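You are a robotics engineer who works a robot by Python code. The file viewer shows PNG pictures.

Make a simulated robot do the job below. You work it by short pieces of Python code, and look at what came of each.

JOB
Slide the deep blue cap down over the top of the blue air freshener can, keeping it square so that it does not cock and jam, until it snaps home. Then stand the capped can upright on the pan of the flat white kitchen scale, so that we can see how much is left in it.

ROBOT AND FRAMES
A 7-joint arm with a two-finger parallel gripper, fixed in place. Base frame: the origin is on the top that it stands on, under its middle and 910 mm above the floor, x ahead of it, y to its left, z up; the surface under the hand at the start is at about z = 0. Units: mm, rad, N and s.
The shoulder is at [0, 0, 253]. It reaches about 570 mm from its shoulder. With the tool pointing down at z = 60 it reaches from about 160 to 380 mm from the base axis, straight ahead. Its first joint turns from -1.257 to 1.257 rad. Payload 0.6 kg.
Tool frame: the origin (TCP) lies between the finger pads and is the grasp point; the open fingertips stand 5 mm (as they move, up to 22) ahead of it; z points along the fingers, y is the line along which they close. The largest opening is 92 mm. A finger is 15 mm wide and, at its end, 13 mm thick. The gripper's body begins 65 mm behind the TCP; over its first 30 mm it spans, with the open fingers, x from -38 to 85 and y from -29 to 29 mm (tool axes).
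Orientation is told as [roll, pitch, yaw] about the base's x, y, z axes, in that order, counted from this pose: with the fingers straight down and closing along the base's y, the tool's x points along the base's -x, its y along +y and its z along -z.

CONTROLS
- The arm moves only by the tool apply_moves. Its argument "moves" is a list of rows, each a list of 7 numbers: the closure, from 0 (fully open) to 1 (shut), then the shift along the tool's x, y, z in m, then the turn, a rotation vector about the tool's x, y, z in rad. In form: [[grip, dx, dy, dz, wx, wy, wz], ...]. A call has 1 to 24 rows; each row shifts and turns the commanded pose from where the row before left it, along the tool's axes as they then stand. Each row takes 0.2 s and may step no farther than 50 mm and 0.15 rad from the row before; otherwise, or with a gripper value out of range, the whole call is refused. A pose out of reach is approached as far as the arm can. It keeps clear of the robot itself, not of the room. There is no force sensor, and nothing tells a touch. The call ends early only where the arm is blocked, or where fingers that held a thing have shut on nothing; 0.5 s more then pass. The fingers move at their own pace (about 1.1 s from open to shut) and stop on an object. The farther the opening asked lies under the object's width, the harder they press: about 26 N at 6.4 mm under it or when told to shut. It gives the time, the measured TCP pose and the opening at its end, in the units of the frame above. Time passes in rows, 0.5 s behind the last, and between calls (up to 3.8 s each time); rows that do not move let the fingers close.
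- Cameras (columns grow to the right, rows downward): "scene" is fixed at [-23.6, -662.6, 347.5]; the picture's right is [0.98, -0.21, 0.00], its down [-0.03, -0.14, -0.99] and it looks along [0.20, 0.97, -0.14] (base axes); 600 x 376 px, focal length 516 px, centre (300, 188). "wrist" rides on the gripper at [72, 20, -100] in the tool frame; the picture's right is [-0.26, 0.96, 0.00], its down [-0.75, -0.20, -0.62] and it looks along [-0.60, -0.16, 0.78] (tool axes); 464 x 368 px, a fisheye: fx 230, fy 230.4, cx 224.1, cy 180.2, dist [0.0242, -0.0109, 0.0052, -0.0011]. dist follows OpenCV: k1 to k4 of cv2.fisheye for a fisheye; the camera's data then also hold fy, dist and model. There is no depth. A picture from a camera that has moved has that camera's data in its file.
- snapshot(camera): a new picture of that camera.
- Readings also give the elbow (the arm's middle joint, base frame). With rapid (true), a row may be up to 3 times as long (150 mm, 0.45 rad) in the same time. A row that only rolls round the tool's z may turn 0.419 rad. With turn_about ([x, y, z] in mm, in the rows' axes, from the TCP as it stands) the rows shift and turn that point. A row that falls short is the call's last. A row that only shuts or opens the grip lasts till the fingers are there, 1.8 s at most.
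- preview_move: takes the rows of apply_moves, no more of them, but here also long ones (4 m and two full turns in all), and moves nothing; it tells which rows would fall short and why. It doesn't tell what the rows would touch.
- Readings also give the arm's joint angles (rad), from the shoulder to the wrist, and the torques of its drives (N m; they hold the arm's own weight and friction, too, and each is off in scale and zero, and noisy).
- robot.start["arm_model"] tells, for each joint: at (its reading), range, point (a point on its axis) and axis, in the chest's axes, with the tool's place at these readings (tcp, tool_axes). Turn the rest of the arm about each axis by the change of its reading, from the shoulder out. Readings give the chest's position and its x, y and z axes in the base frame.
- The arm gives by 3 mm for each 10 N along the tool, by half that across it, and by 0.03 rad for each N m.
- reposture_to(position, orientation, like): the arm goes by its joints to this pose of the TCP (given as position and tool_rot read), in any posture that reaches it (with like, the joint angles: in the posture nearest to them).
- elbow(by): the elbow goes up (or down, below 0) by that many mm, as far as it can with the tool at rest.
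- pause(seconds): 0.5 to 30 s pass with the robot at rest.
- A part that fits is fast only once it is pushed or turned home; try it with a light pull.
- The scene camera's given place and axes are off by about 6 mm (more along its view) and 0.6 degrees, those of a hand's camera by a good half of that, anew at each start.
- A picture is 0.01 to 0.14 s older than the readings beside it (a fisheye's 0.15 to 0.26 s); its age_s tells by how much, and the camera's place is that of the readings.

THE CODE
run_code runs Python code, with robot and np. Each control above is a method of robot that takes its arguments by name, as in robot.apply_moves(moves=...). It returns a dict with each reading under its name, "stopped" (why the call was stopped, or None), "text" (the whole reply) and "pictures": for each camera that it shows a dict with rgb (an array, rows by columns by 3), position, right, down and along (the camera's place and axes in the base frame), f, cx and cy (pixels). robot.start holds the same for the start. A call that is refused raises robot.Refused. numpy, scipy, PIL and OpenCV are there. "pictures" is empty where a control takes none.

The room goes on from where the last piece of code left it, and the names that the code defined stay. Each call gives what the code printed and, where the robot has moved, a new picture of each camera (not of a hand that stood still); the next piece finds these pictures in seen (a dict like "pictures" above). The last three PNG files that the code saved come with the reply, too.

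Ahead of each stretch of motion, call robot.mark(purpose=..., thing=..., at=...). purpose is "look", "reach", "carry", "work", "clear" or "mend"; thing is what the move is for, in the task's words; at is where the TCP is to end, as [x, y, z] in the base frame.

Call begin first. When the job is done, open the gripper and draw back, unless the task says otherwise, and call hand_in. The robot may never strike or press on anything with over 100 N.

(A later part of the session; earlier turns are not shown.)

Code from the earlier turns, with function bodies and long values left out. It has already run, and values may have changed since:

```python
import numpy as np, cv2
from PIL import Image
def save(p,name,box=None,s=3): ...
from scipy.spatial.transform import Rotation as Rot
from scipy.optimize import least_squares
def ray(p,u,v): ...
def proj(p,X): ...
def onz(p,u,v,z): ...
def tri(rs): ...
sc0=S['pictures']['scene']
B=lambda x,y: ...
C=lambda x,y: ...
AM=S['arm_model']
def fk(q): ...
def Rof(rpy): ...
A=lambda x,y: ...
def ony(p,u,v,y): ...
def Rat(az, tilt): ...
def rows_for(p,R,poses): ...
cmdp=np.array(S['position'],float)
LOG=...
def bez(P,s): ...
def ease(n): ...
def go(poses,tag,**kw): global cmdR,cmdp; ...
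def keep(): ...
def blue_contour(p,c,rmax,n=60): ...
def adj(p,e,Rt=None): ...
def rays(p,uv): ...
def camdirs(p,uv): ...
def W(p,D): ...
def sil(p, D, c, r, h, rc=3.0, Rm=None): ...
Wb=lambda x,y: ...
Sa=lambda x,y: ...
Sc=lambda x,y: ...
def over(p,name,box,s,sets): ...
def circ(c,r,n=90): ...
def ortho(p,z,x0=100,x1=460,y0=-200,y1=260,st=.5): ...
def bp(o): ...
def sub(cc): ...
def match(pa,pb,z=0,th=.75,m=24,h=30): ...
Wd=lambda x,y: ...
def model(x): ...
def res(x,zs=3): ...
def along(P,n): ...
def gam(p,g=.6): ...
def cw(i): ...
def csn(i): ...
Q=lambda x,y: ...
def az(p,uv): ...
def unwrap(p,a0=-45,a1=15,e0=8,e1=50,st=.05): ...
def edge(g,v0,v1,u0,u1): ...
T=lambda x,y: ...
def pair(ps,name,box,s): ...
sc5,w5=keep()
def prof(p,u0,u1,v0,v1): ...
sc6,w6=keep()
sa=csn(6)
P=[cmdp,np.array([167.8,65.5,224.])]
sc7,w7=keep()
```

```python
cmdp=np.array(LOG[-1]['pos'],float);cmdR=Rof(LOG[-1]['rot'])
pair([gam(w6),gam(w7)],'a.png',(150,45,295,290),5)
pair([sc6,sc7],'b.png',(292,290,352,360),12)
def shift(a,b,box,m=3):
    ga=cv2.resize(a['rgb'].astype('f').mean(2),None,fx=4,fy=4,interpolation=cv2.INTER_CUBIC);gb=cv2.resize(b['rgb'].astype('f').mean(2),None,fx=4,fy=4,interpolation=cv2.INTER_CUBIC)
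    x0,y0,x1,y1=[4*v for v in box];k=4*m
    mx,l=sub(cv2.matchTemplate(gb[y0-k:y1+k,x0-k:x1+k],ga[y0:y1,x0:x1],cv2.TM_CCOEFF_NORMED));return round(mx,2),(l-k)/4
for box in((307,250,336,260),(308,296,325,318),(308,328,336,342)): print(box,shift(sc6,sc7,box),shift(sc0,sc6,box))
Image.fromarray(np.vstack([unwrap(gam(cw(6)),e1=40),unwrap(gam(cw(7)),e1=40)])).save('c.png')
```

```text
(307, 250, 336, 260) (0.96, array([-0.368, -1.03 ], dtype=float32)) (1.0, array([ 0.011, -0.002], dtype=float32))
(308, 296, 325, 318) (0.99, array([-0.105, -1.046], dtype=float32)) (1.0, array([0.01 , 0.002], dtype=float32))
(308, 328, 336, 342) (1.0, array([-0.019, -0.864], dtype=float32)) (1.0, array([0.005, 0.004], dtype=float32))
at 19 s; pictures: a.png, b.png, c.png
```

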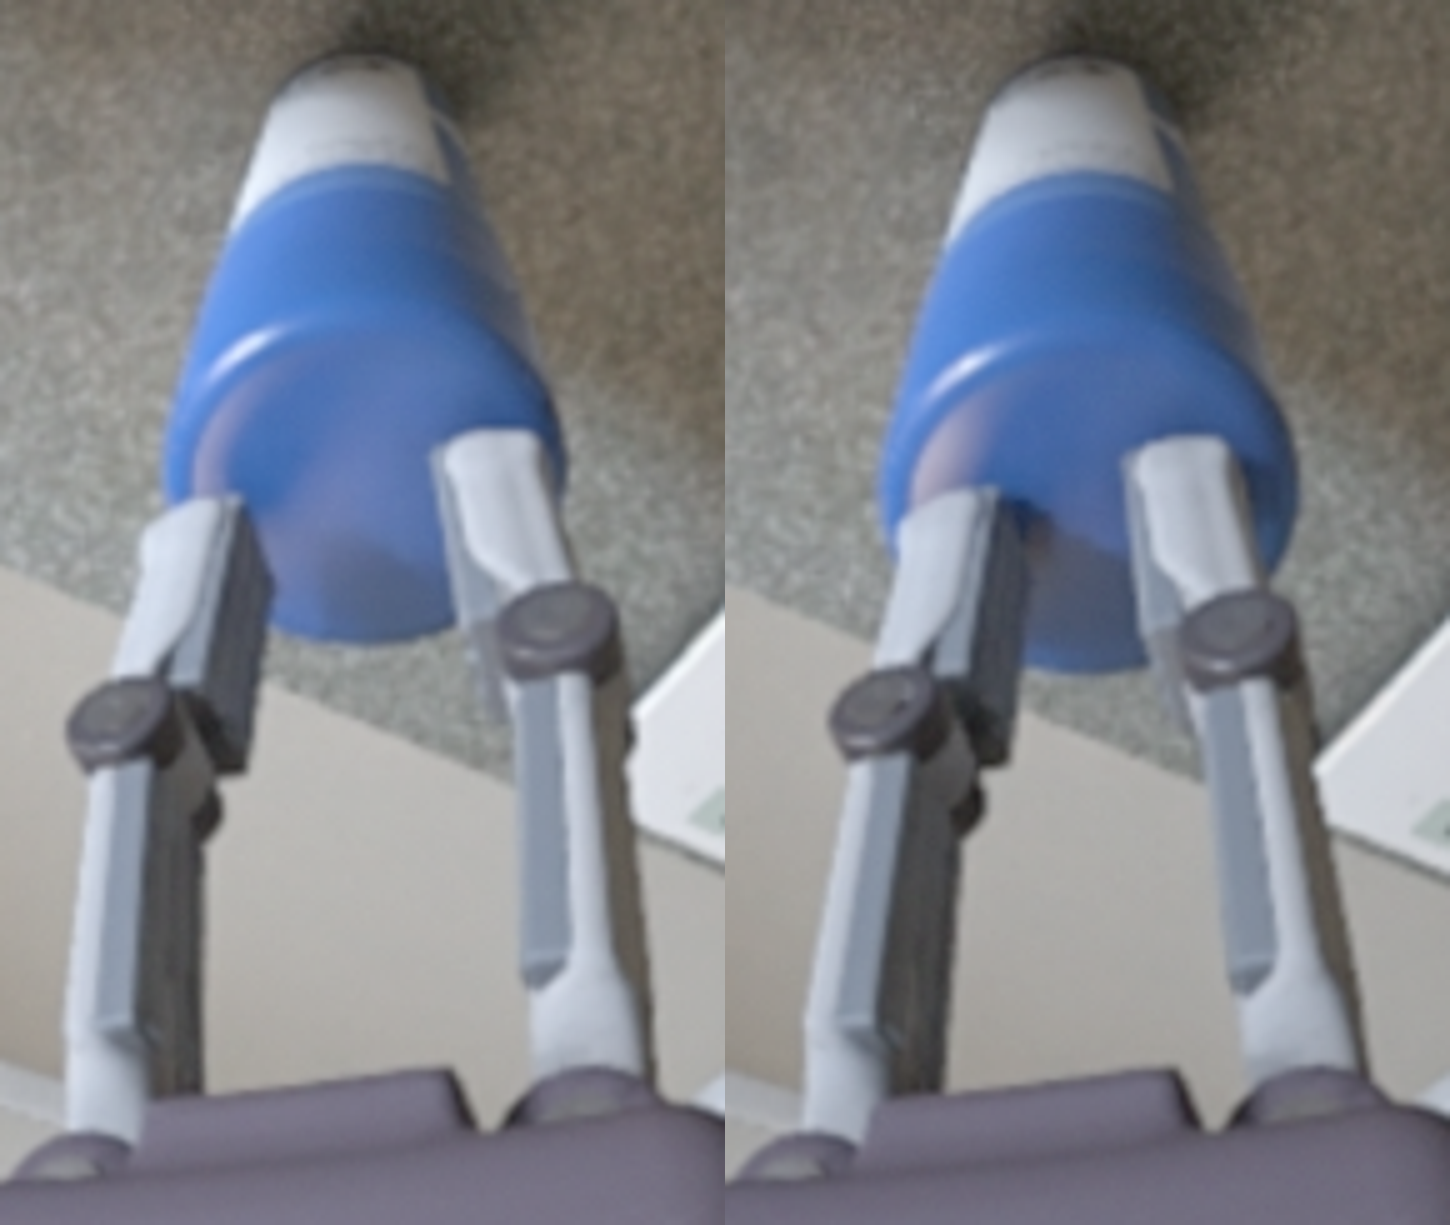

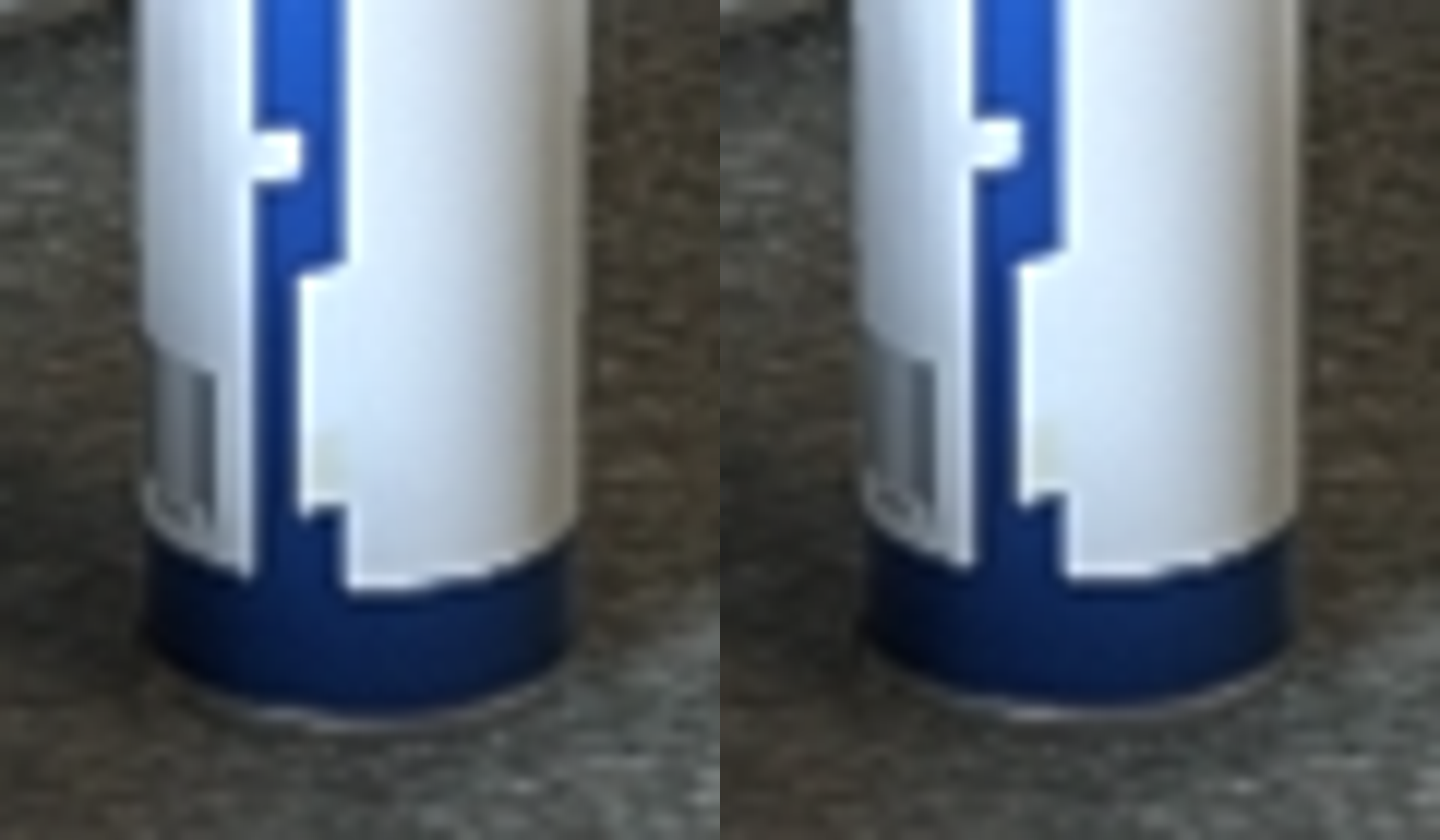

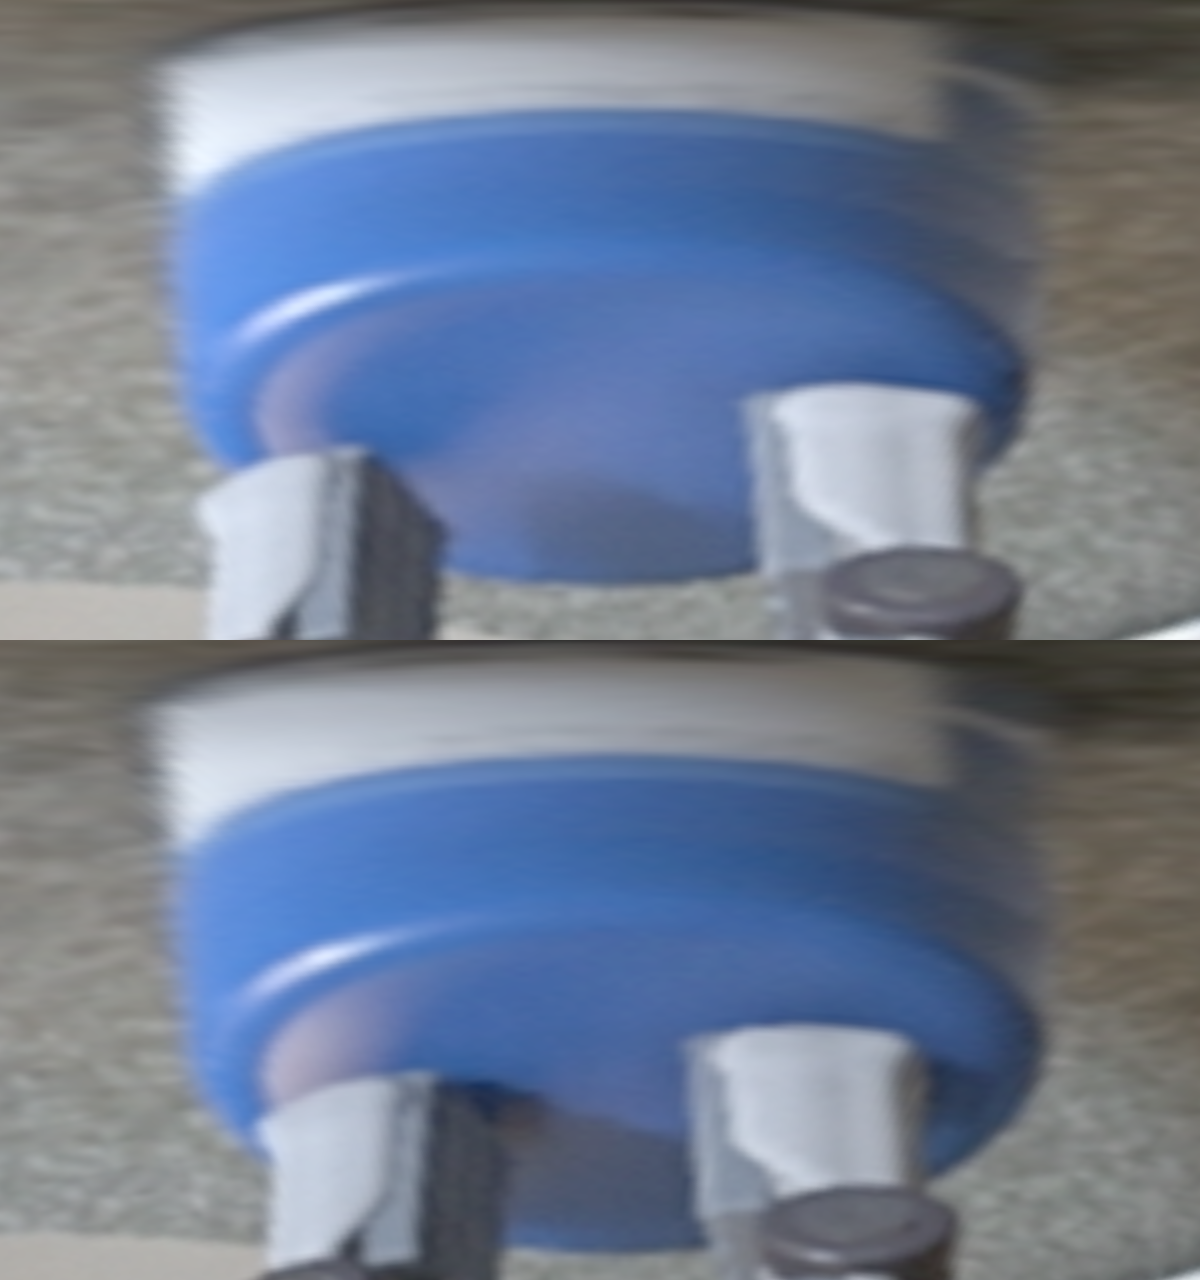

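```python
ra=robot.snapshot(camera='scene');rb=robot.snapshot(camera='wrist')
sc7b=ra['pictures']['scene'];w7b=rb['pictures']['wrist'];print({k:v for k,v in ra.items() if k!='pictures'},w7b['position'],sc7['age_s'],w7['age_s'],sc7b['age_s'],w7b['age_s'])
for box in((307,250,336,260),(308,296,325,318),(308,328,336,342),(385,180,430,230),(355,245,385,275),(460,285,490,305),(308,120,340,140),(60,290,110,340)): print(box,shift(sc6,sc7,box,6),shift(sc6,sc7b,box,6))
pair([sc6,sc7,sc7b],'a.png',(292,160,352,360),7)
pair([gam(w7),gam(w7b)],'b.png',(150,45,295,290),5)
```

```text
{'stopped': None, 'text': 'taken', 'taken': ''} [ 93.5  83.7 338.2] 0.021 0.221 0.022 0.222
(307, 250, 336, 260) (0.96, array([-0.368, -1.03 ], dtype=float32)) (1.0, array([0.081, 0.002], dtype=float32))
(308, 296, 325, 318) (0.99, array([-0.105, -1.046], dtype=float32)) (1.0, array([0.03 , 0.027], dtype=float32))
(308, 328, 336, 342) (1.0, array([-0.019, -0.864], dtype=float32)) (1.0, array([0.014, 0.012], dtype=float32))
(385, 180, 430, 230) (1.0, array([ 0.001, -0.001], dtype=float32)) (1.0, array([ 0.001, -0.003], dtype=float32))
(355, 245, 385, 275) (1.0, array([0.004, 0.002], dtype=float32)) (1.0, array([0.002, 0.002], dtype=float32))
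(460, 285, 490, 305) (1.0, array([0.004, 0.002], dtype=float32)) (1.0, array([0.003, 0.002], dtype=float32))
(308, 120, 340, 140) (0.97, array([0.74 , 5.001], dtype=float32)) (0.93, array([0.586, 5.429], dtype=float32))
(60, 290, 110, 340) (1.0, array([0.001, 0.001], dtype=float32)) (1.0, array([-0.   ,  0.001], dtype=float32))
at 19 s; pictures: a.png, b.png
```

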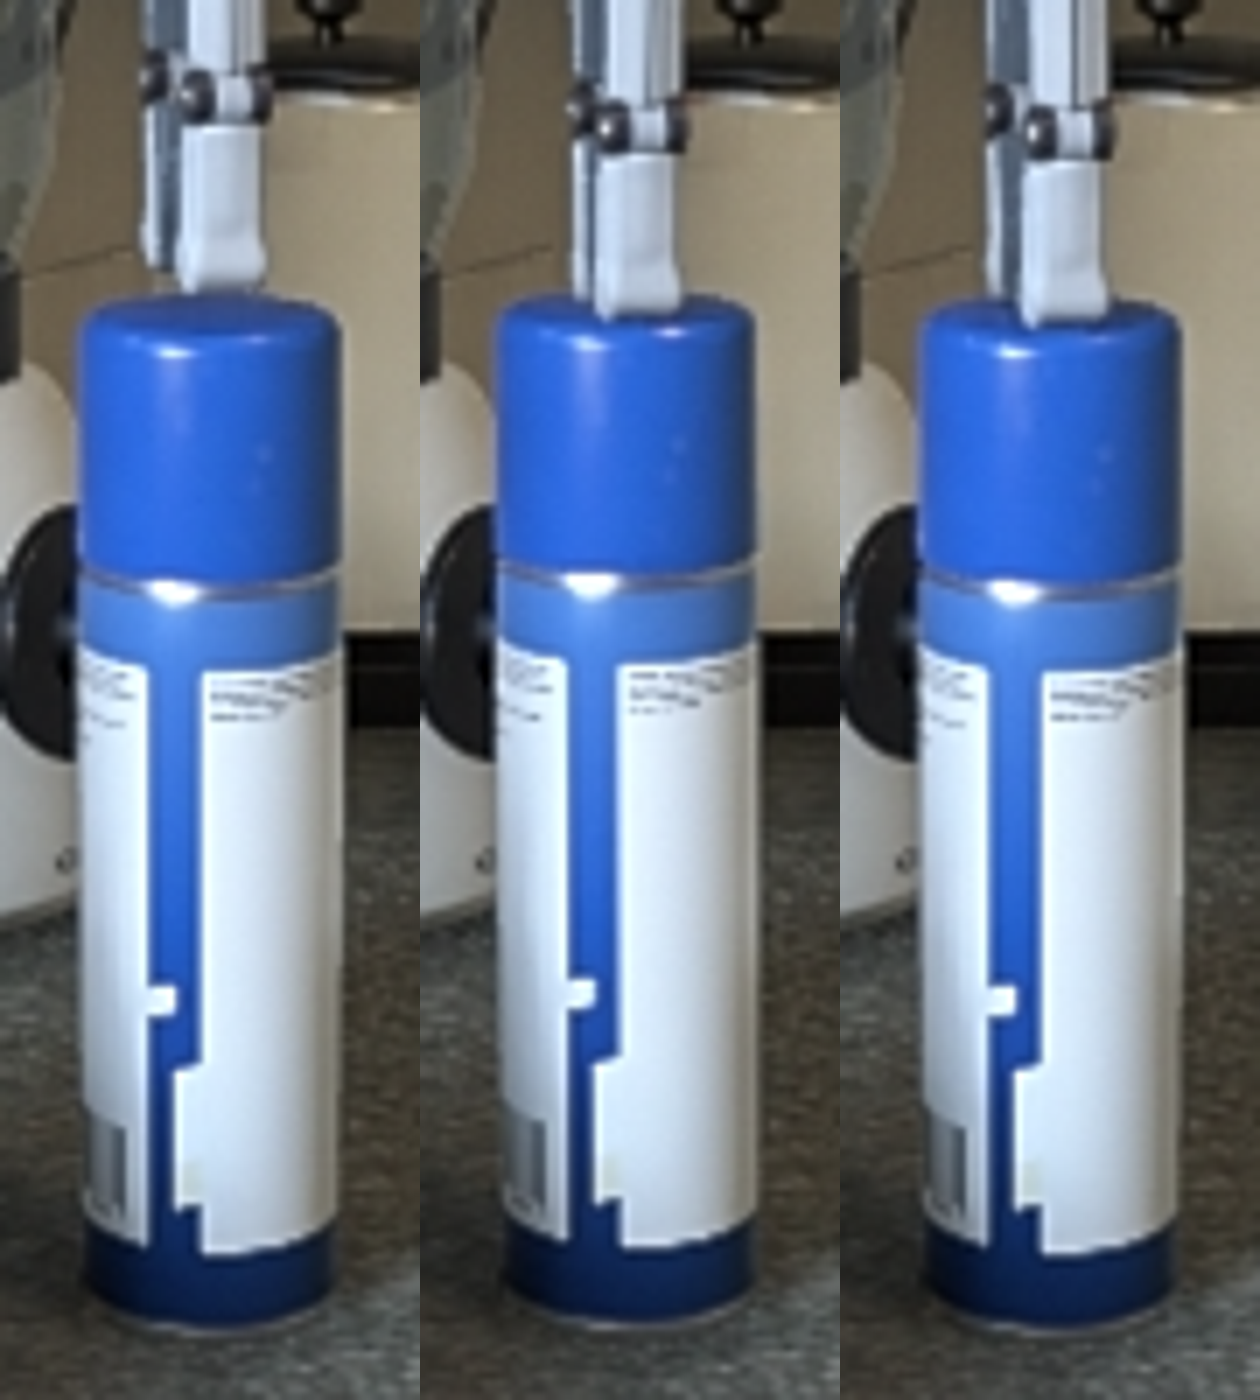

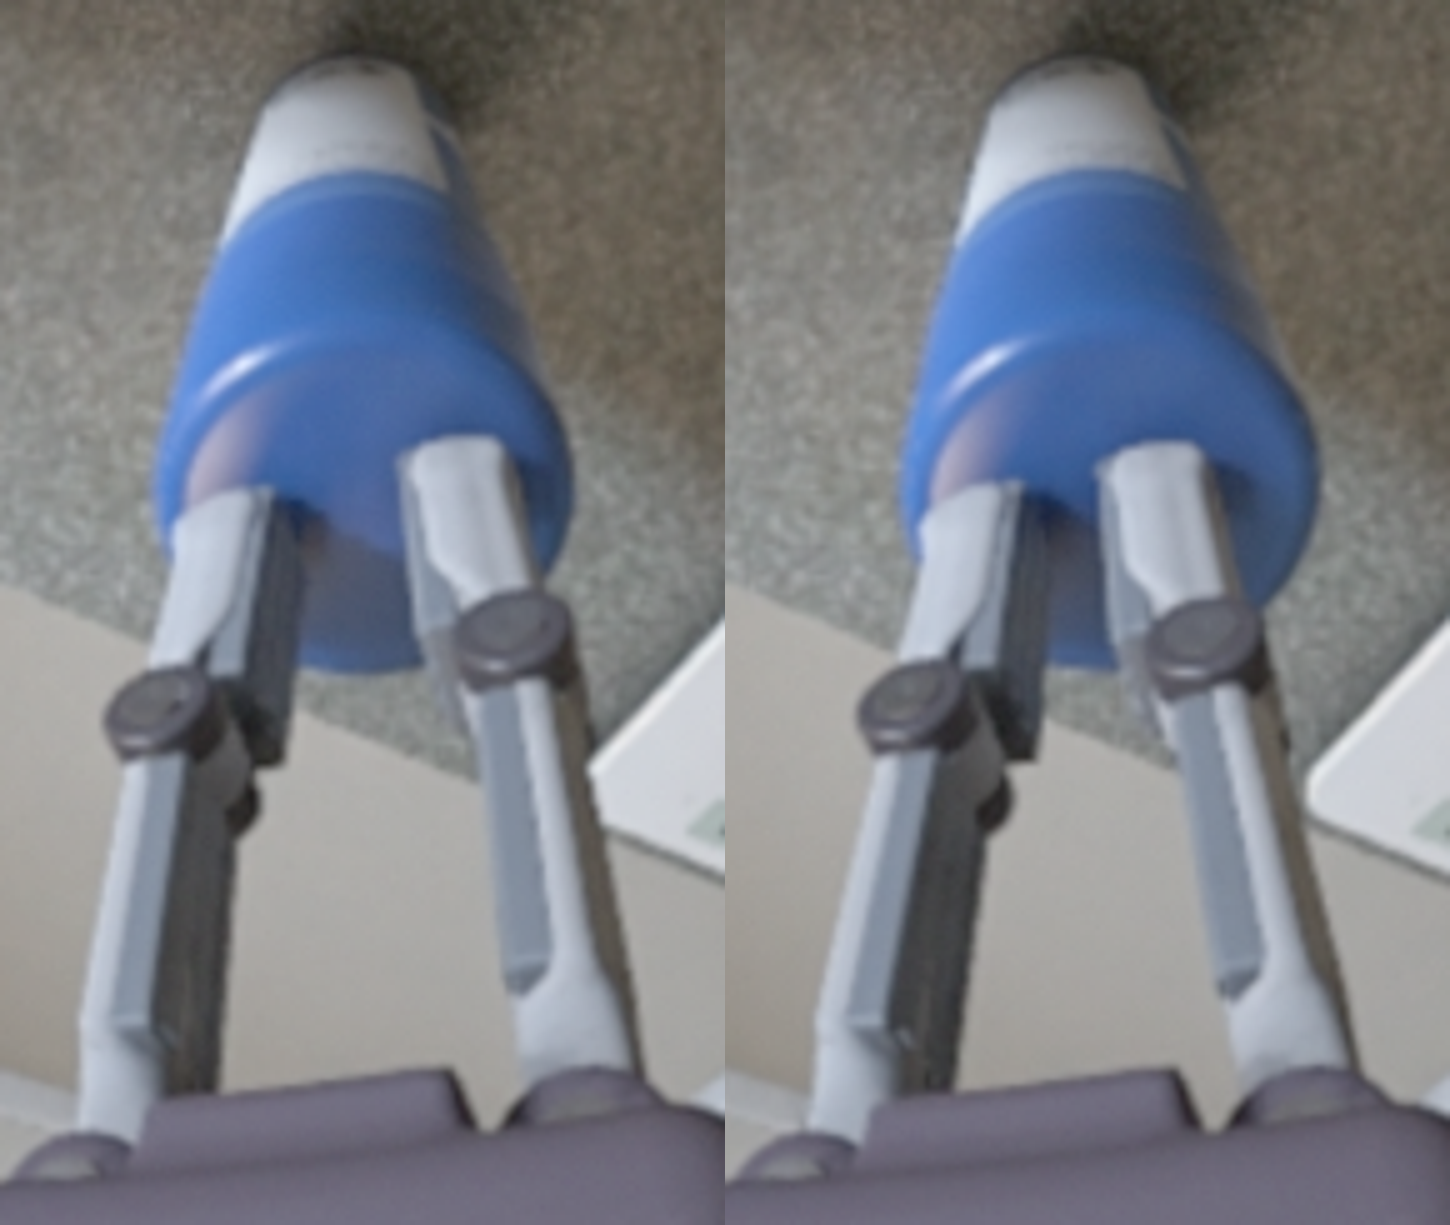

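```python
cmdp=np.array([167.2,64.6,237.5]);cmdR=Rof([0.004,0.001,0.0])
g1=np.array([167.3,65.6,193.])
robot.mark(purpose='reach',thing='deep blue cap, for a light pull',at=[167.3,65.6,193.])
u1=np.array([167.3,65.4,243.])
poses=[(0.8,[167.2,64.8,241],Rat(0,0)),(0.8,u1,Rat(0,0)),(0.2,u1,Rat(0,0))]+[(0.2,bez([u1,g1],s),Rat(0,0)) for s in ease(5)]+[(0.2,g1,Rat(0,0)),(1,g1,Rat(0,0))]
r=go(poses,'regrip')
if r['stopped'] is None and 54<r['opening']<60:
    robot.mark(purpose='work',thing='light pull on the deep blue cap',at=[167.3,65.6,203.])
    r=go([(1,bez([g1,g1+[0,0,10]],s),Rat(0,0)) for s in ease(3)],'pull')
```

```text
time_s: 23.0
position: [167.4, 66.8, 191.5]
tool_rot: [0.004, -0.001, 0.001]
opening: 57.0
joint angles: [-0.166, -0.113, 0.18, 2.169, -0.052, 1.079, 0.389]
joint torques: [0.16, -1.82, -0.05, -1.76, 0.02, 0.03, -0.01]
elbow: [1.0, 6.5, 442.9]
joints allow a turn about the tool's z of: [2.618, -3.316]
chest position: [-1.5, 1.2, 253.8]
chest axes: [[1.0, 0.0, 0.0], [0.0, 1.0, 0.0], [0.0, 0.0, 1.0]]
stopped None cmd [167.3  65.6 193. ]
time_s: 24.1
position: [167.7, 67.0, 201.6]
tool_rot: [0.004, 0.0, 0.001]
opening: 57.0
joint angles: [-0.168, -0.133, 0.176, 2.129, -0.066, 1.138, 0.401]
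joint torques: [-0.07, -2.82, -0.05, -2.73, -0.08, 0.09, 0.04]
elbow: [-4.9, 0.5, 442.6]
joints allow a turn about the tool's z of: [2.618, -3.316]
chest position: [-1.5, 1.2, 253.8]
chest axes: [[1.0, 0.0, 0.0], [0.0, 1.0, 0.0], [0.0, 0.0, 1.0]]
stopped None cmd [167.3  65.6 203. ]
at 24 s; pictures: scene, wrist
```

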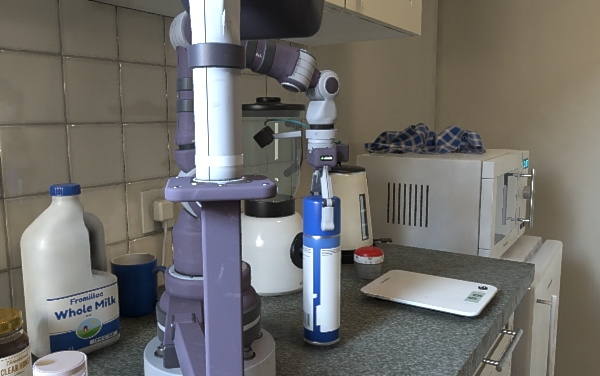

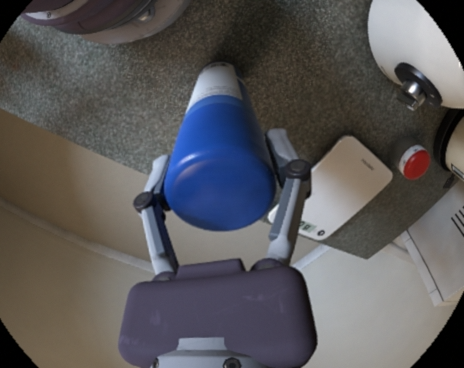

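```python
sc9,w9=keep();sc9b=robot.snapshot(camera='scene')['pictures']['scene']
for box in((307,250,336,260),(308,296,325,318),(308,328,336,342),(300,199,318,215)): print(box,shift(sc6,sc9,box,9),shift(sc6,sc9b,box,9))
pair([sc6,sc9,sc9b],'a.png',(292,160,352,360),7)
```

```text
(307, 250, 336, 260) (0.97, array([-0.164, -7.024], dtype=float32)) (0.97, array([-0.162, -7.023], dtype=float32))
(308, 296, 325, 318) (0.99, array([-0.229, -7.062], dtype=float32)) (0.99, array([-0.23, -7.06], dtype=float32))
(308, 328, 336, 342) (0.99, array([-0.293, -7.006], dtype=float32)) (0.99, array([-0.293, -7.007], dtype=float32))
(300, 199, 318, 215) (0.91, array([-0.023, -7.322], dtype=float32)) (0.91, array([-0.029, -7.322], dtype=float32))
at 24 s; pictures: a.png
```

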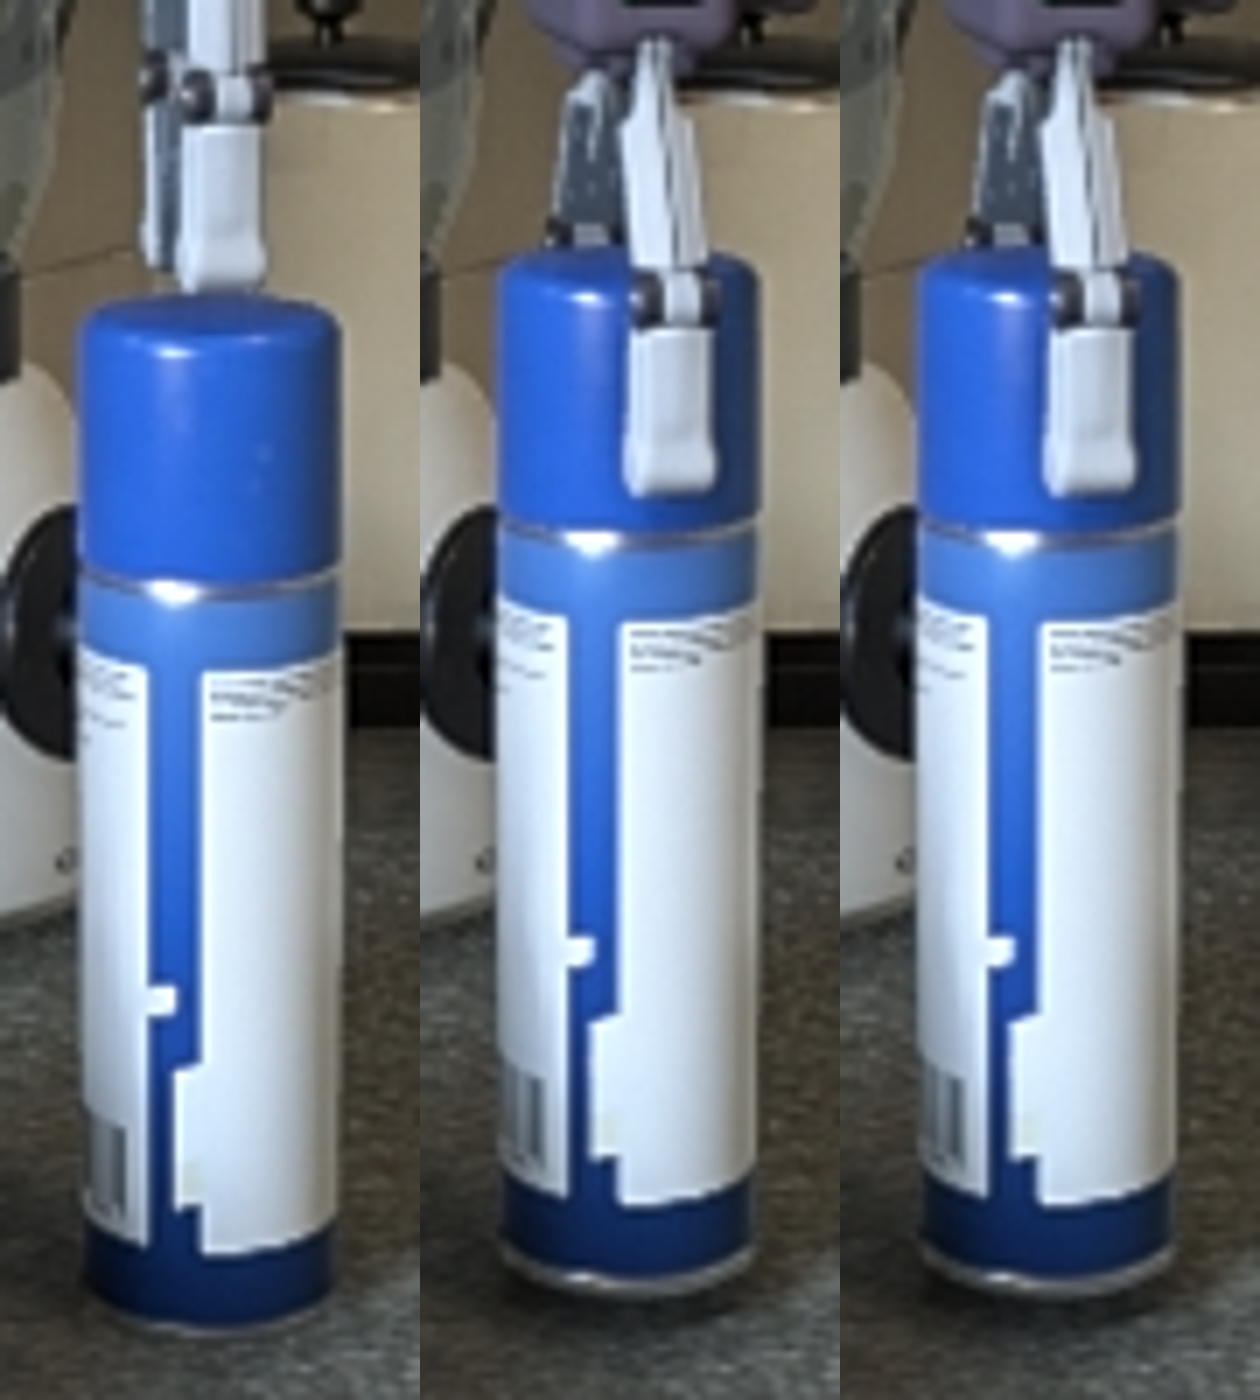

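```python
print([ (i,l['tag']) for i,l in enumerate(LOG)], w9['position'])
ims=[]
for p in(cw(1),cw(6),csn(6)):
    o=ortho(gam(p),14.5,260,580,50,370,.7).copy()
    for x in range(300,580,50): cv2.line(o,(int((x-260)/.7),0),(int((x-260)/.7),999),(255,0,0),1)
    for y in range(100,370,50): cv2.line(o,(0,int((y-50)/.7)),(999,int((y-50)/.7)),(255,0,0),1)
    ims.append(o)
Image.fromarray(np.hstack(ims)).save('a.png')
# hand points (tool frame) against the standing can
def handpts(half=46,tip=5):
    H=[(x,y,z) for x in np.linspace(-38,38,9) for y in np.linspace(-29,29,7) for z in(-65,-80,-95)]
    H+=[(x,y,z) for x in(65,85,102) for y in(5,20,40) for z in(-95,-115,-135)]
    for sg in(-1,1):
        for x in(-8,8):
            H+=[(x,sg*half,z) for z in np.linspace(tip-42,tip,6)]
            H+=[(x,sg*(half+(10-half)*t),(tip-42)+(-62-(tip-42))*t) for t in np.linspace(0,1,8)]
    return np.array(H)
def clear(p,R,c=(167.5,66),top=215,H=handpts()):
    Wp=p+H@R.T;a=np.hypot(Wp[:,0]-c[0],Wp[:,1]-c[1])-28.5;b=Wp[:,2]-top
    return (np.hypot(np.maximum(a,0),np.maximum(b,0))+np.minimum(np.maximum(a,b),0)).min()
AZ,TL=98,64
def swing(s):
    az=float(bez([0,45,AZ,AZ],s));tl=float(bez([0,2,48,TL],s));z=float(bez([193,205,190,135],s));back=float(bez([0,4,22,0],s))
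    return np.array([167.3-back*np.cos(np.radians(az)),65.3-back*np.sin(np.radians(az)),z]),Rat(az,tl)
def resample(fn,n,wr=250):
    ss=np.linspace(0,1,300);PP=[fn(s) for s in ss]
    d=[np.hypot(np.linalg.norm(b[0]-a[0]),wr*Rot.from_matrix(a[1].T@b[1]).magnitude()) for a,b in zip(PP,PP[1:])];L=np.r_[0,np.cumsum(d)]
    t=np.linspace(0,1,1001);v=np.clip(np.minimum(t,1-t)/.2,0.12,1);c=np.cumsum(v);c=(c-c[0])/(c[-1]-c[0])
    return [fn(np.interp(np.interp(k/n,t,c)*L[-1],L,ss)) for k in range(1,n+1)]
SW=resample(swing,18)
print([round(clear(*q),1) for q in SW])
rows=np.array(rows_for(g1,Rat(0,0),[(0,)+q for q in SW]));print(np.linalg.norm(rows[:,4:],axis=1).max())
lim=np.array(AM['range'])
def ik(q,p,R):
    q0=np.array(q)
    def rr(q):
        a,b,_=fk(q);return np.r_[a-p,300*Rot.from_matrix(R.T@b).as_rotvec(),1.0*(q-q0)]
    s=least_squares(rr,np.clip(q0,lim[:,0]+.051,lim[:,1]-.051),bounds=(lim[:,0]+.05,lim[:,1]-.05));return s.x,np.linalg.norm(s.fun[:6])
def carry(s):
    return bez([[167.3,65.3,135],[167.3,65.3,200],[300,110,185],[408,221,200],[408,221,162]],s),Rat(float(bez([AZ,AZ,60,60],s)),TL)
q=LOG[-1]['q']
for p,R in SW[1::2]+resample(carry,8):
    q,e=ik(q,p,R);print(p.round(),q.round(2),fk(q)[2][3].round(),round(e,1))
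poses=[(1,g1,Rat(0,0))]+[(0,)+a for a in SW[1::2]]+[(1,)+a for a in resample(carry,12)]
print(robot.preview_move(moves=rows_for(cmdp,cmdR,poses))['text'])
```

```text
[(0, 'start'), (1, 'precap'), (2, 'grasp'), (3, 'hover'), (4, 'slide'), (5, 'press'), (6, 'above'), (7, 'press2'), (8, 'regrip'), (9, 'pull')] [ 94.5  85.8 302. ]
[np.float64(17.4), np.float64(17.4), np.float64(17.3), np.float64(17.1), np.float64(17.0), np.float64(17.0), np.float64(17.1), np.float64(17.2), np.float64(17.3), np.float64(17.4), np.float64(17.5), np.float64(17.5), np.float64(17.4), np.float64(17.3), np.float64(15.1), np.float64(13.7), np.float64(14.1), np.float64(13.9)]
0.1503562989648808
[167.  65. 194.] [-0.16 -0.12  0.18  2.17 -0.04  1.09  0.29] [ -3.   5. 445.] 0.0
[165.  65. 196.] [-0.15 -0.18  0.18  2.21 -0.07  1.05  0.05] [-15.   3. 445.] 0.0
[163.  62. 197.] [-0.12 -0.29  0.11  2.32 -0.16  0.96 -0.24] [-34.  -0. 442.] 0.0
[163.  60. 194.] [-0.07 -0.36 -0.04  2.42 -0.31  0.86 -0.59] [-46.  -3. 440.] 0.0
[163.  57. 190.] [ 0.01 -0.29 -0.26  2.48 -0.54  0.78 -0.98] [-35.  -4. 442.] 0.0
[165.  55. 181.] [ 0.16 -0.02 -0.43  2.44 -0.87  0.77 -1.34] [ 14. -11. 444.] 0.0
[167.  56. 167.] [ 0.35  0.37 -0.4   2.3  -1.19  0.79 -1.56] [ 79. -37. 423.] 0.0
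[168.  61. 147.] [ 0.46  0.71 -0.3   2.13 -1.34  0.8  -1.65] [122. -67. 383.] 0.0
[167.  65. 135.] [ 0.48  0.84 -0.27  2.08 -1.37  0.78 -1.69] [134. -76. 365.] 0.0
[172.  67. 152.] [ 0.49  0.77 -0.25  2.08 -1.41  0.79 -1.59] [126. -73. 375.] 0.0
[206.  82. 176.] [ 0.5   0.7  -0.11  1.99 -1.42  0.69 -1.35] [120. -68. 385.] 0.0
[248. 104. 184.] [ 0.43  0.71 -0.02  1.87 -1.35  0.53 -1.16] [126. -58. 383.] 0.0
[290. 129. 188.] [ 0.34  0.74  0.06  1.75 -1.23  0.38 -1.01] [135. -46. 379.] 0.0
[330. 157. 188.] [ 0.24  0.8   0.12  1.6  -1.07  0.26 -0.86] [146. -32. 371.] 0.0
[369. 186. 185.] [ 0.12  0.88  0.17  1.42 -0.88  0.18 -0.72] [159. -14. 358.] 0.0
[401. 214. 175.] [ 0.    1.    0.22  1.22 -0.71  0.14 -0.61] [171.   6. 337.] 0.0
[408. 221. 162.] [-0.03  1.07  0.22  1.16 -0.67  0.12 -0.61] [176.  11. 326.] 0.0
every row is in reach
at 24 s; pictures: scene, wrist, a.png
```

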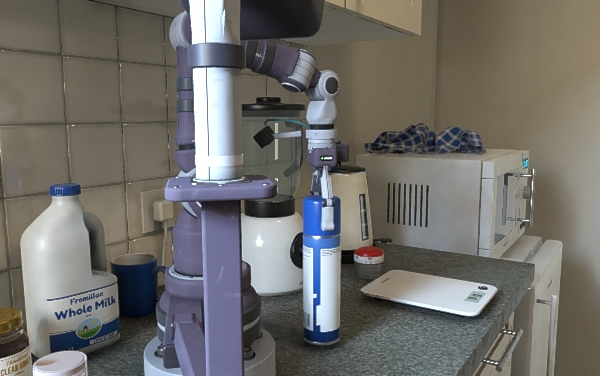

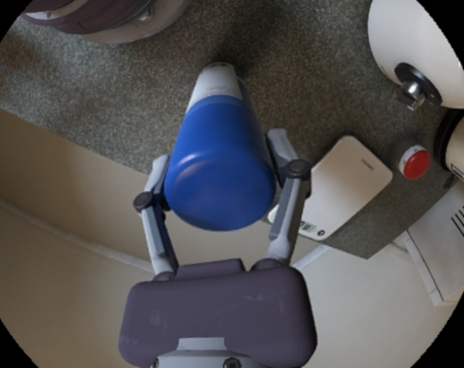

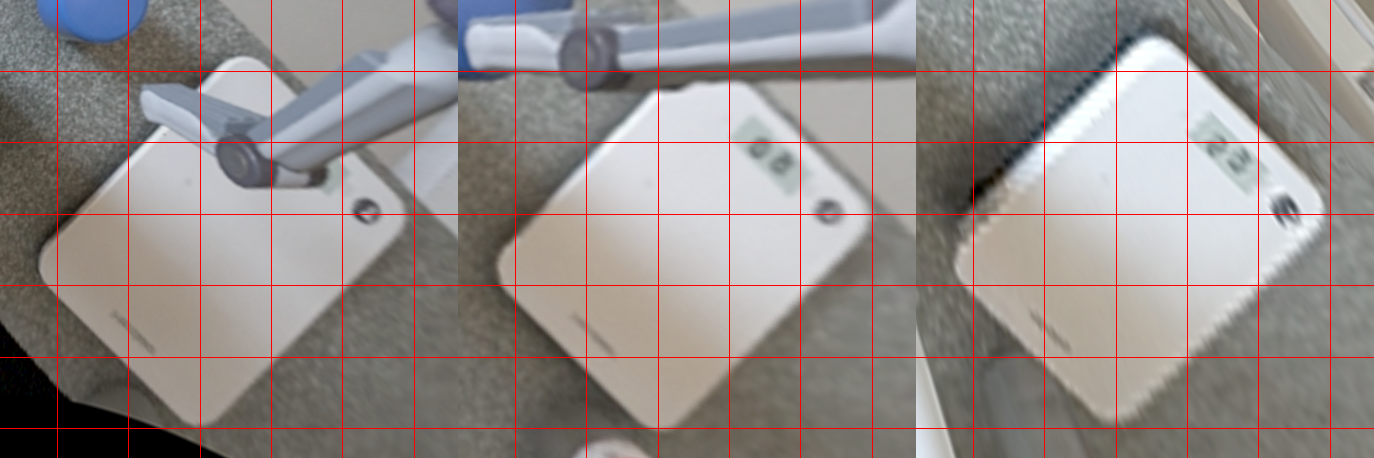

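```python
cmdp=cmdp+np.array([0.7,0.7,-1.2]);cmdR=Rof([0.005,0.001,0])
d0=cmdp-[0,0,11.0]
AZ,TL=103,62
CX,CY=167.8,66.3
def swing(s):
    az=float(bez([0,48,AZ,AZ],s));tl=float(bez([0,2,48,TL],s));z=float(bez([d0[2],203,190,135],s));back=float(bez([0,4,22,1],s))
    return np.array([CX-back*np.cos(np.radians(az)),CY-back*np.sin(np.radians(az)),z]),Rat(az,tl)
SW=resample(swing,20)
rows=np.array(rows_for(d0,cmdR,[(0,)+q for q in SW]));mx=np.linalg.norm(rows[:,4:],axis=1).max()
cl=min(clear(*q) for q in SW);print(mx,cl)
pv=robot.preview_move(moves=rows_for(cmdp,cmdR,[(1,d0,cmdR)]+[(0,)+a for a in SW]))['text'];print(pv)
assert mx<.15 and cl>10 and pv.startswith('every row')
robot.mark(purpose='work',thing='set the capped can back after the light pull',at=[float(v) for v in d0])
p0=cmdp.copy();Rk=cmdR.copy()
r=go([(1,bez([p0,d0],s),Rk) for s in ease(3)],'down')
if r['stopped'] is None:
    robot.mark(purpose='reach',thing='body of the capped air freshener can',at=[float(v) for v in SW[-1][0]])
    r=go([(0,d0,Rk)]+[(0,)+a for a in SW],'swing')
```

```text
0.13840870792198712 11.828453467212547
every row is in reach
time_s: 25.0
position: [168.5, 66.7, 191.1]
tool_rot: [0.004, -0.001, 0.001]
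opening: 57.0
joint angles: [-0.168, -0.112, 0.182, 2.166, -0.052, 1.08, 0.394]
joint torques: [0.01, -2.0, 0.02, -2.2, -0.04, -0.07, 0.01]
elbow: [-1.2, 3.4, 444.4]
joints allow a turn about the tool's z of: [2.618, -3.316]
chest position: [-1.5, 1.2, 253.8]
chest axes: [[1.0, 0.0, 0.0], [0.0, 1.0, 0.0], [0.0, 0.0, 1.0]]
stopped None cmd [168.   66.3 190.8]
time_s: 30.6
position: [167.4, 65.4, 134.9]
tool_rot: [-0.021, -1.082, 1.814]
opening: 92.0
joint angles: [0.513, 0.805, -0.157, 2.04, -1.283, 0.845, -1.679]
joint torques: [0.04, -3.07, 0.09, 0.13, -0.68, 0.01, -0.03]
elbow: [133.5, -79.8, 368.3]
joints allow a turn about the tool's z of: [4.887, -1.222]
chest position: [-1.5, 1.2, 253.8]
chest axes: [[1.0, 0.0, 0.0], [0.0, 1.0, 0.0], [0.0, 0.0, 1.0]]
stopped None cmd [168.025  65.326 135.   ]
at 31 s; pictures: scene, wrist
```

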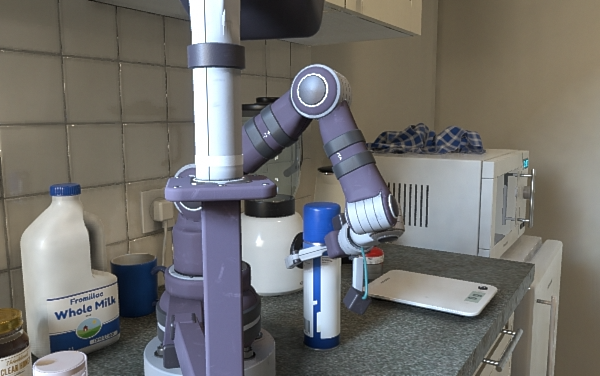

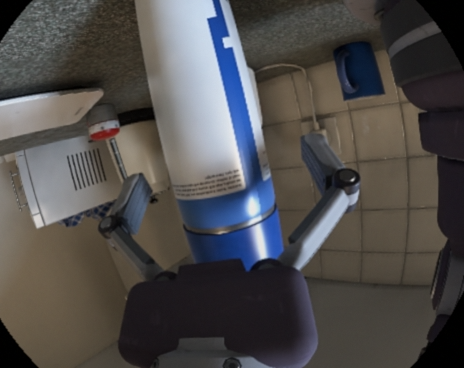

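```python
sc11,w11=keep();wa=cw(len(LOG)-1)
for box in((308,296,325,318),(308,328,336,342)): print(box,shift(sc6,sc11,box,9))
save(gam(w11,.7),'a.png',(165,175,300,270),10)
L=[(140,30),(152,100),(168,170),(183,228)];Rr=[(236,20),(255,80),(267,160),(276,205)]
o=wa['position'];al=np.array([az(wa,q) for q in L]);ar=np.array([az(wa,q) for q in Rr]);print(al,ar,o)
a=np.radians((al.mean()+ar.mean())/2);h=np.radians(abs(al.mean()-ar.mean())/2);print(o[:2]+27.9/np.sin(h)*np.array([np.cos(a),np.sin(a)]))
over(wa,'b.png',(100,0,360,280),4,[(proj(wa,circ([CX,CY,z],27.8)),c) for z,c in((144,'red'),(159,'yellow'),(163,'lime'),(80,'red'))])
```

```text
(308, 296, 325, 318) (1.0, array([-0.029, -0.292], dtype=float32))
(308, 328, 336, 342) (0.99, array([-0.023, -0.365], dtype=float32))
[81.273 81.    80.902 80.637] [106.376 107.014 105.546 105.656] [173.146 -62.776 121.467]
[165.225  64.901]
at 31 s; pictures: a.png, b.png
```

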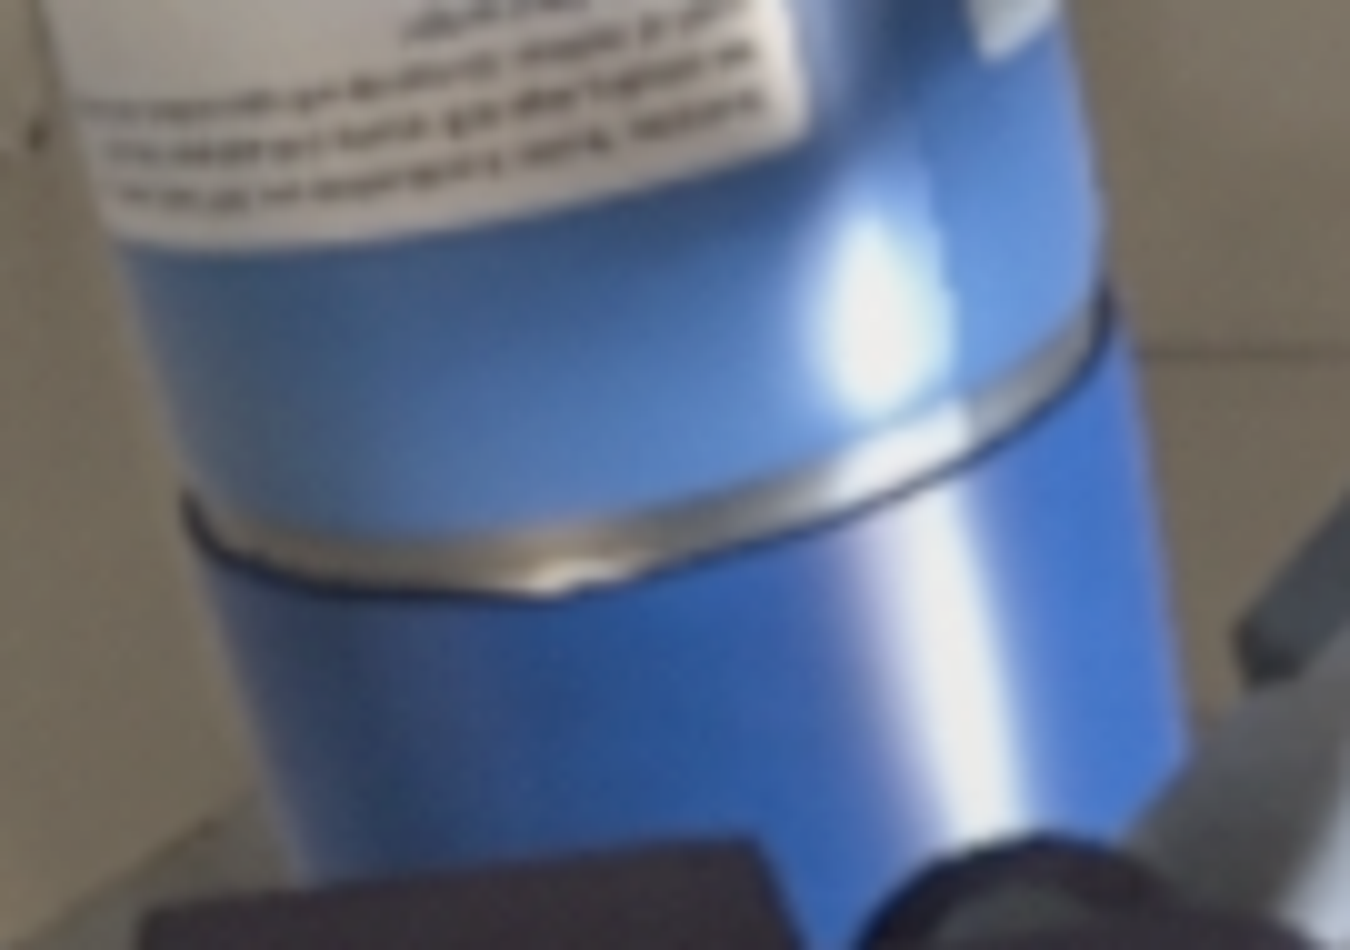

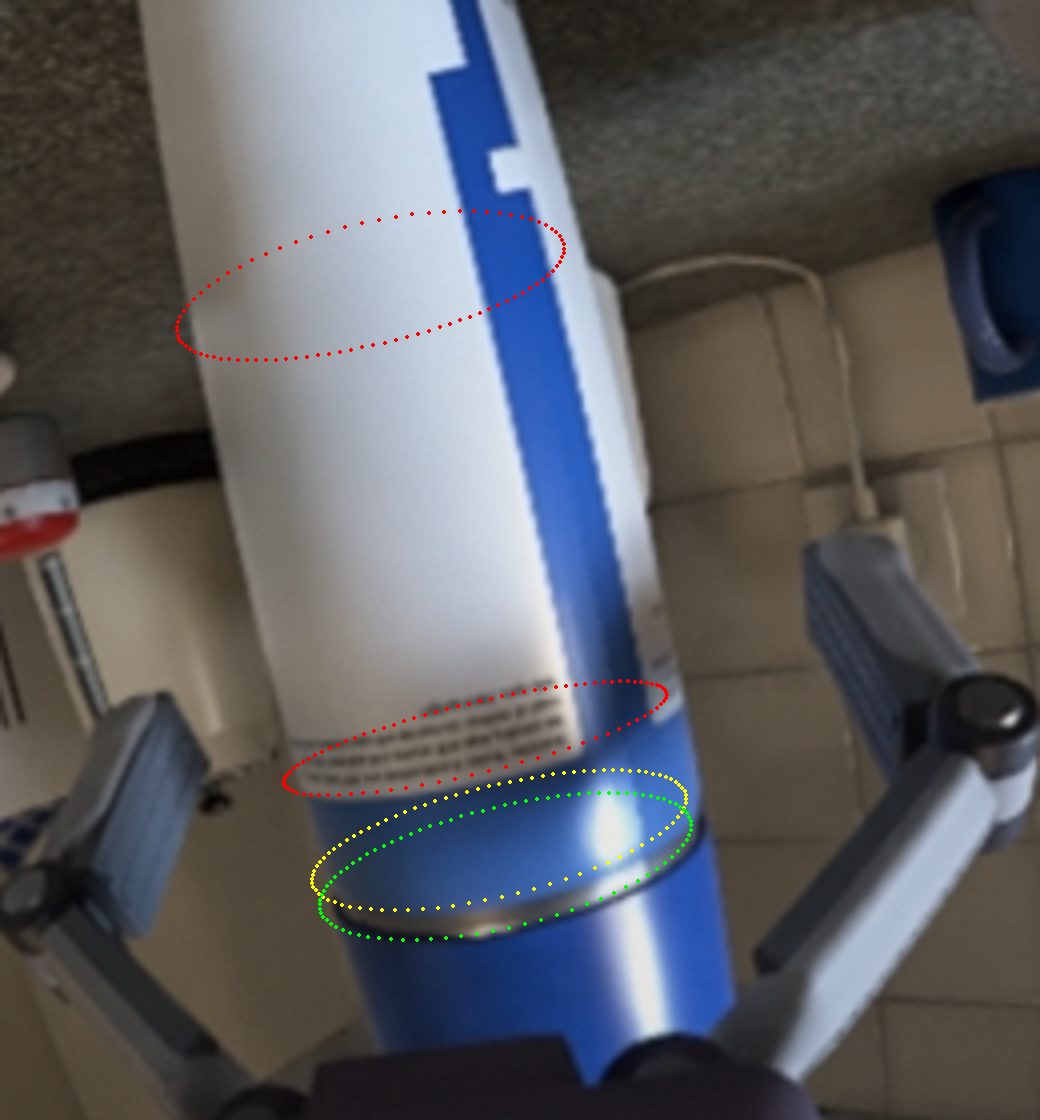

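```python
Rm=Rof(LOG[-1]['rot']);tc=w11['position']-Rm@np.array([73.7,19.4,-99.9]);print(tc,Rot.from_matrix(Rm@cmdR.T).as_rotvec())
off=np.array([165.4,65.3,0])-np.r_[(tc[:2]+LOG[-1]['pos'][:2])/2,0];lat=off@Rm[:,1];print('lateral',lat)
assert abs(lat)<4
cmdR=Rm
gp=cmdp+lat*Rat(AZ,TL)[:,1]
end=np.array([410,224,135+18.5+6])
def carry(s):
    return bez([gp,gp+[0,0,65],[300,112,182],end+[0,0,35],end],s),Rat(float(bez([AZ,AZ,62,62],s)),TL)
CA=resample(carry,16)
rows=np.array(rows_for(gp,Rat(AZ,TL),[(1,)+a for a in CA]));print(np.linalg.norm(rows[:,1:4],axis=1).max(),np.linalg.norm(rows[:,4:],axis=1).max())
pv=robot.preview_move(moves=rows_for(cmdp,cmdR,[(1,gp,Rat(AZ,TL))]+[(1,)+a for a in CA]+[(1,end-[0,0,10],Rat(62,TL))]))['text'];print(pv)
assert pv.startswith('every row')
robot.mark(purpose='reach',thing='body of the capped air freshener can',at=[float(v) for v in gp])
r=go([(0.15,gp,Rat(AZ,TL)),(1,gp,Rat(AZ,TL))],'gripcan')
if r['stopped'] is None and 50<r['opening']<61:
    robot.mark(purpose='carry',thing='capped can to the pan of the kitchen scale',at=[410.,224.,153.])
    r=go([(1,)+a for a in CA],'carry')
```

```text
[165.978  63.902 136.962] [ 0.002 -0.01  -0.002]
lateral 1.112173779471543
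0.024696659004580717 0.0606986571895378
every row is in reach
time_s: 32.0
position: [167.0, 64.0, 135.1]
tool_rot: [0.016, -1.078, 1.788]
opening: 56.4
joint angles: [0.508, 0.805, -0.154, 2.033, -1.281, 0.853, -1.658]
joint torques: [0.16, -3.46, 0.24, 0.01, -0.76, 0.11, -0.03]
elbow: [132.4, -73.3, 370.5]
joints allow a turn about the tool's z of: [4.887, -1.222]
chest position: [-1.5, 1.2, 253.8]
chest axes: [[1.0, 0.0, 0.0], [0.0, 1.0, 0.0], [0.0, 0.0, 1.0]]
stopped None cmd [166.941  65.075 135.   ]
time_s: 35.8
position: [410.1, 225.6, 158.7]
tool_rot: [0.014, -1.077, 1.074]
opening: 56.4
joint angles: [0.026, 1.127, 0.414, 1.082, -0.531, 0.279, -0.71]
joint torques: [-0.27, -6.43, 2.04, -2.77, -0.97, -0.91, 0.0]
elbow: [181.1, 5.0, 314.9]
joints allow a turn about the tool's z of: [5.411, -6.109]
chest position: [-1.5, 1.2, 253.8]
chest axes: [[1.0, 0.0, 0.0], [0.0, 1.0, 0.0], [0.0, 0.0, 1.0]]
stopped None cmd [410.  224.  159.5]
at 36 s; pictures: scene, wrist
```

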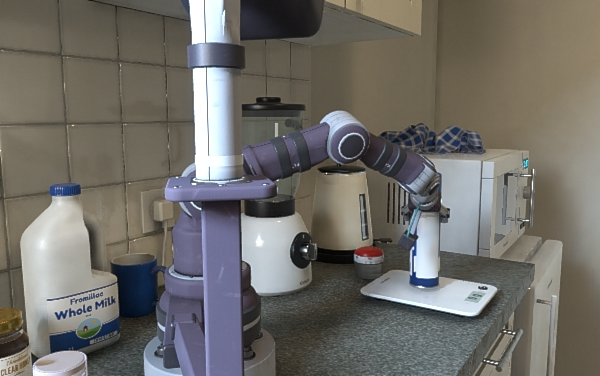

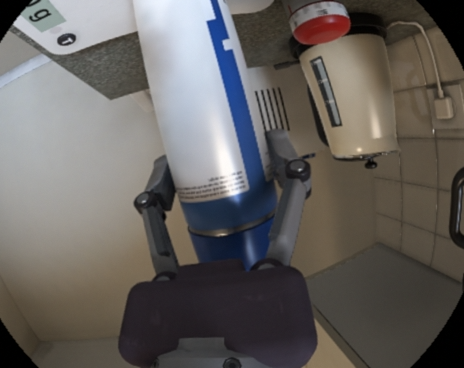

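```python
sc13,w13=keep();wa=cw(len(LOG)-1);sa=csn(len(LOG)-1)
over(sc13,'a.png',(395,240,465,305),14,[(proj(sa,circ([410,225.5,14.5],27)),'red'),(proj(sa,circ([410,225.5,20.5],27)),'lime')])
save(sc13,'b.png',(395,240,465,305),14)
over(wa,'c.png',(0,0,360,280),4,[(proj(wa,circ([410,225.5,z+24],27.8)),c) for z,c in((144,'red'),(163,'lime'),(80,'red'),(50,'red'))])
print('btn',tri([ray(wa,66.7,39.7),ray(cw(1),*Wd(491,1142)),ray(cw(6),317,218),ray(sa,*B(1217,527))]))
```

```text
btn (array([519.316, 198.868,  13.854]), [np.float64(1.3718877111281766), np.float64(1.7931849034009286), np.float64(0.7969314232355682), np.float64(0.263065737178458)])
at 36 s; pictures: a.png, b.png, c.png
```

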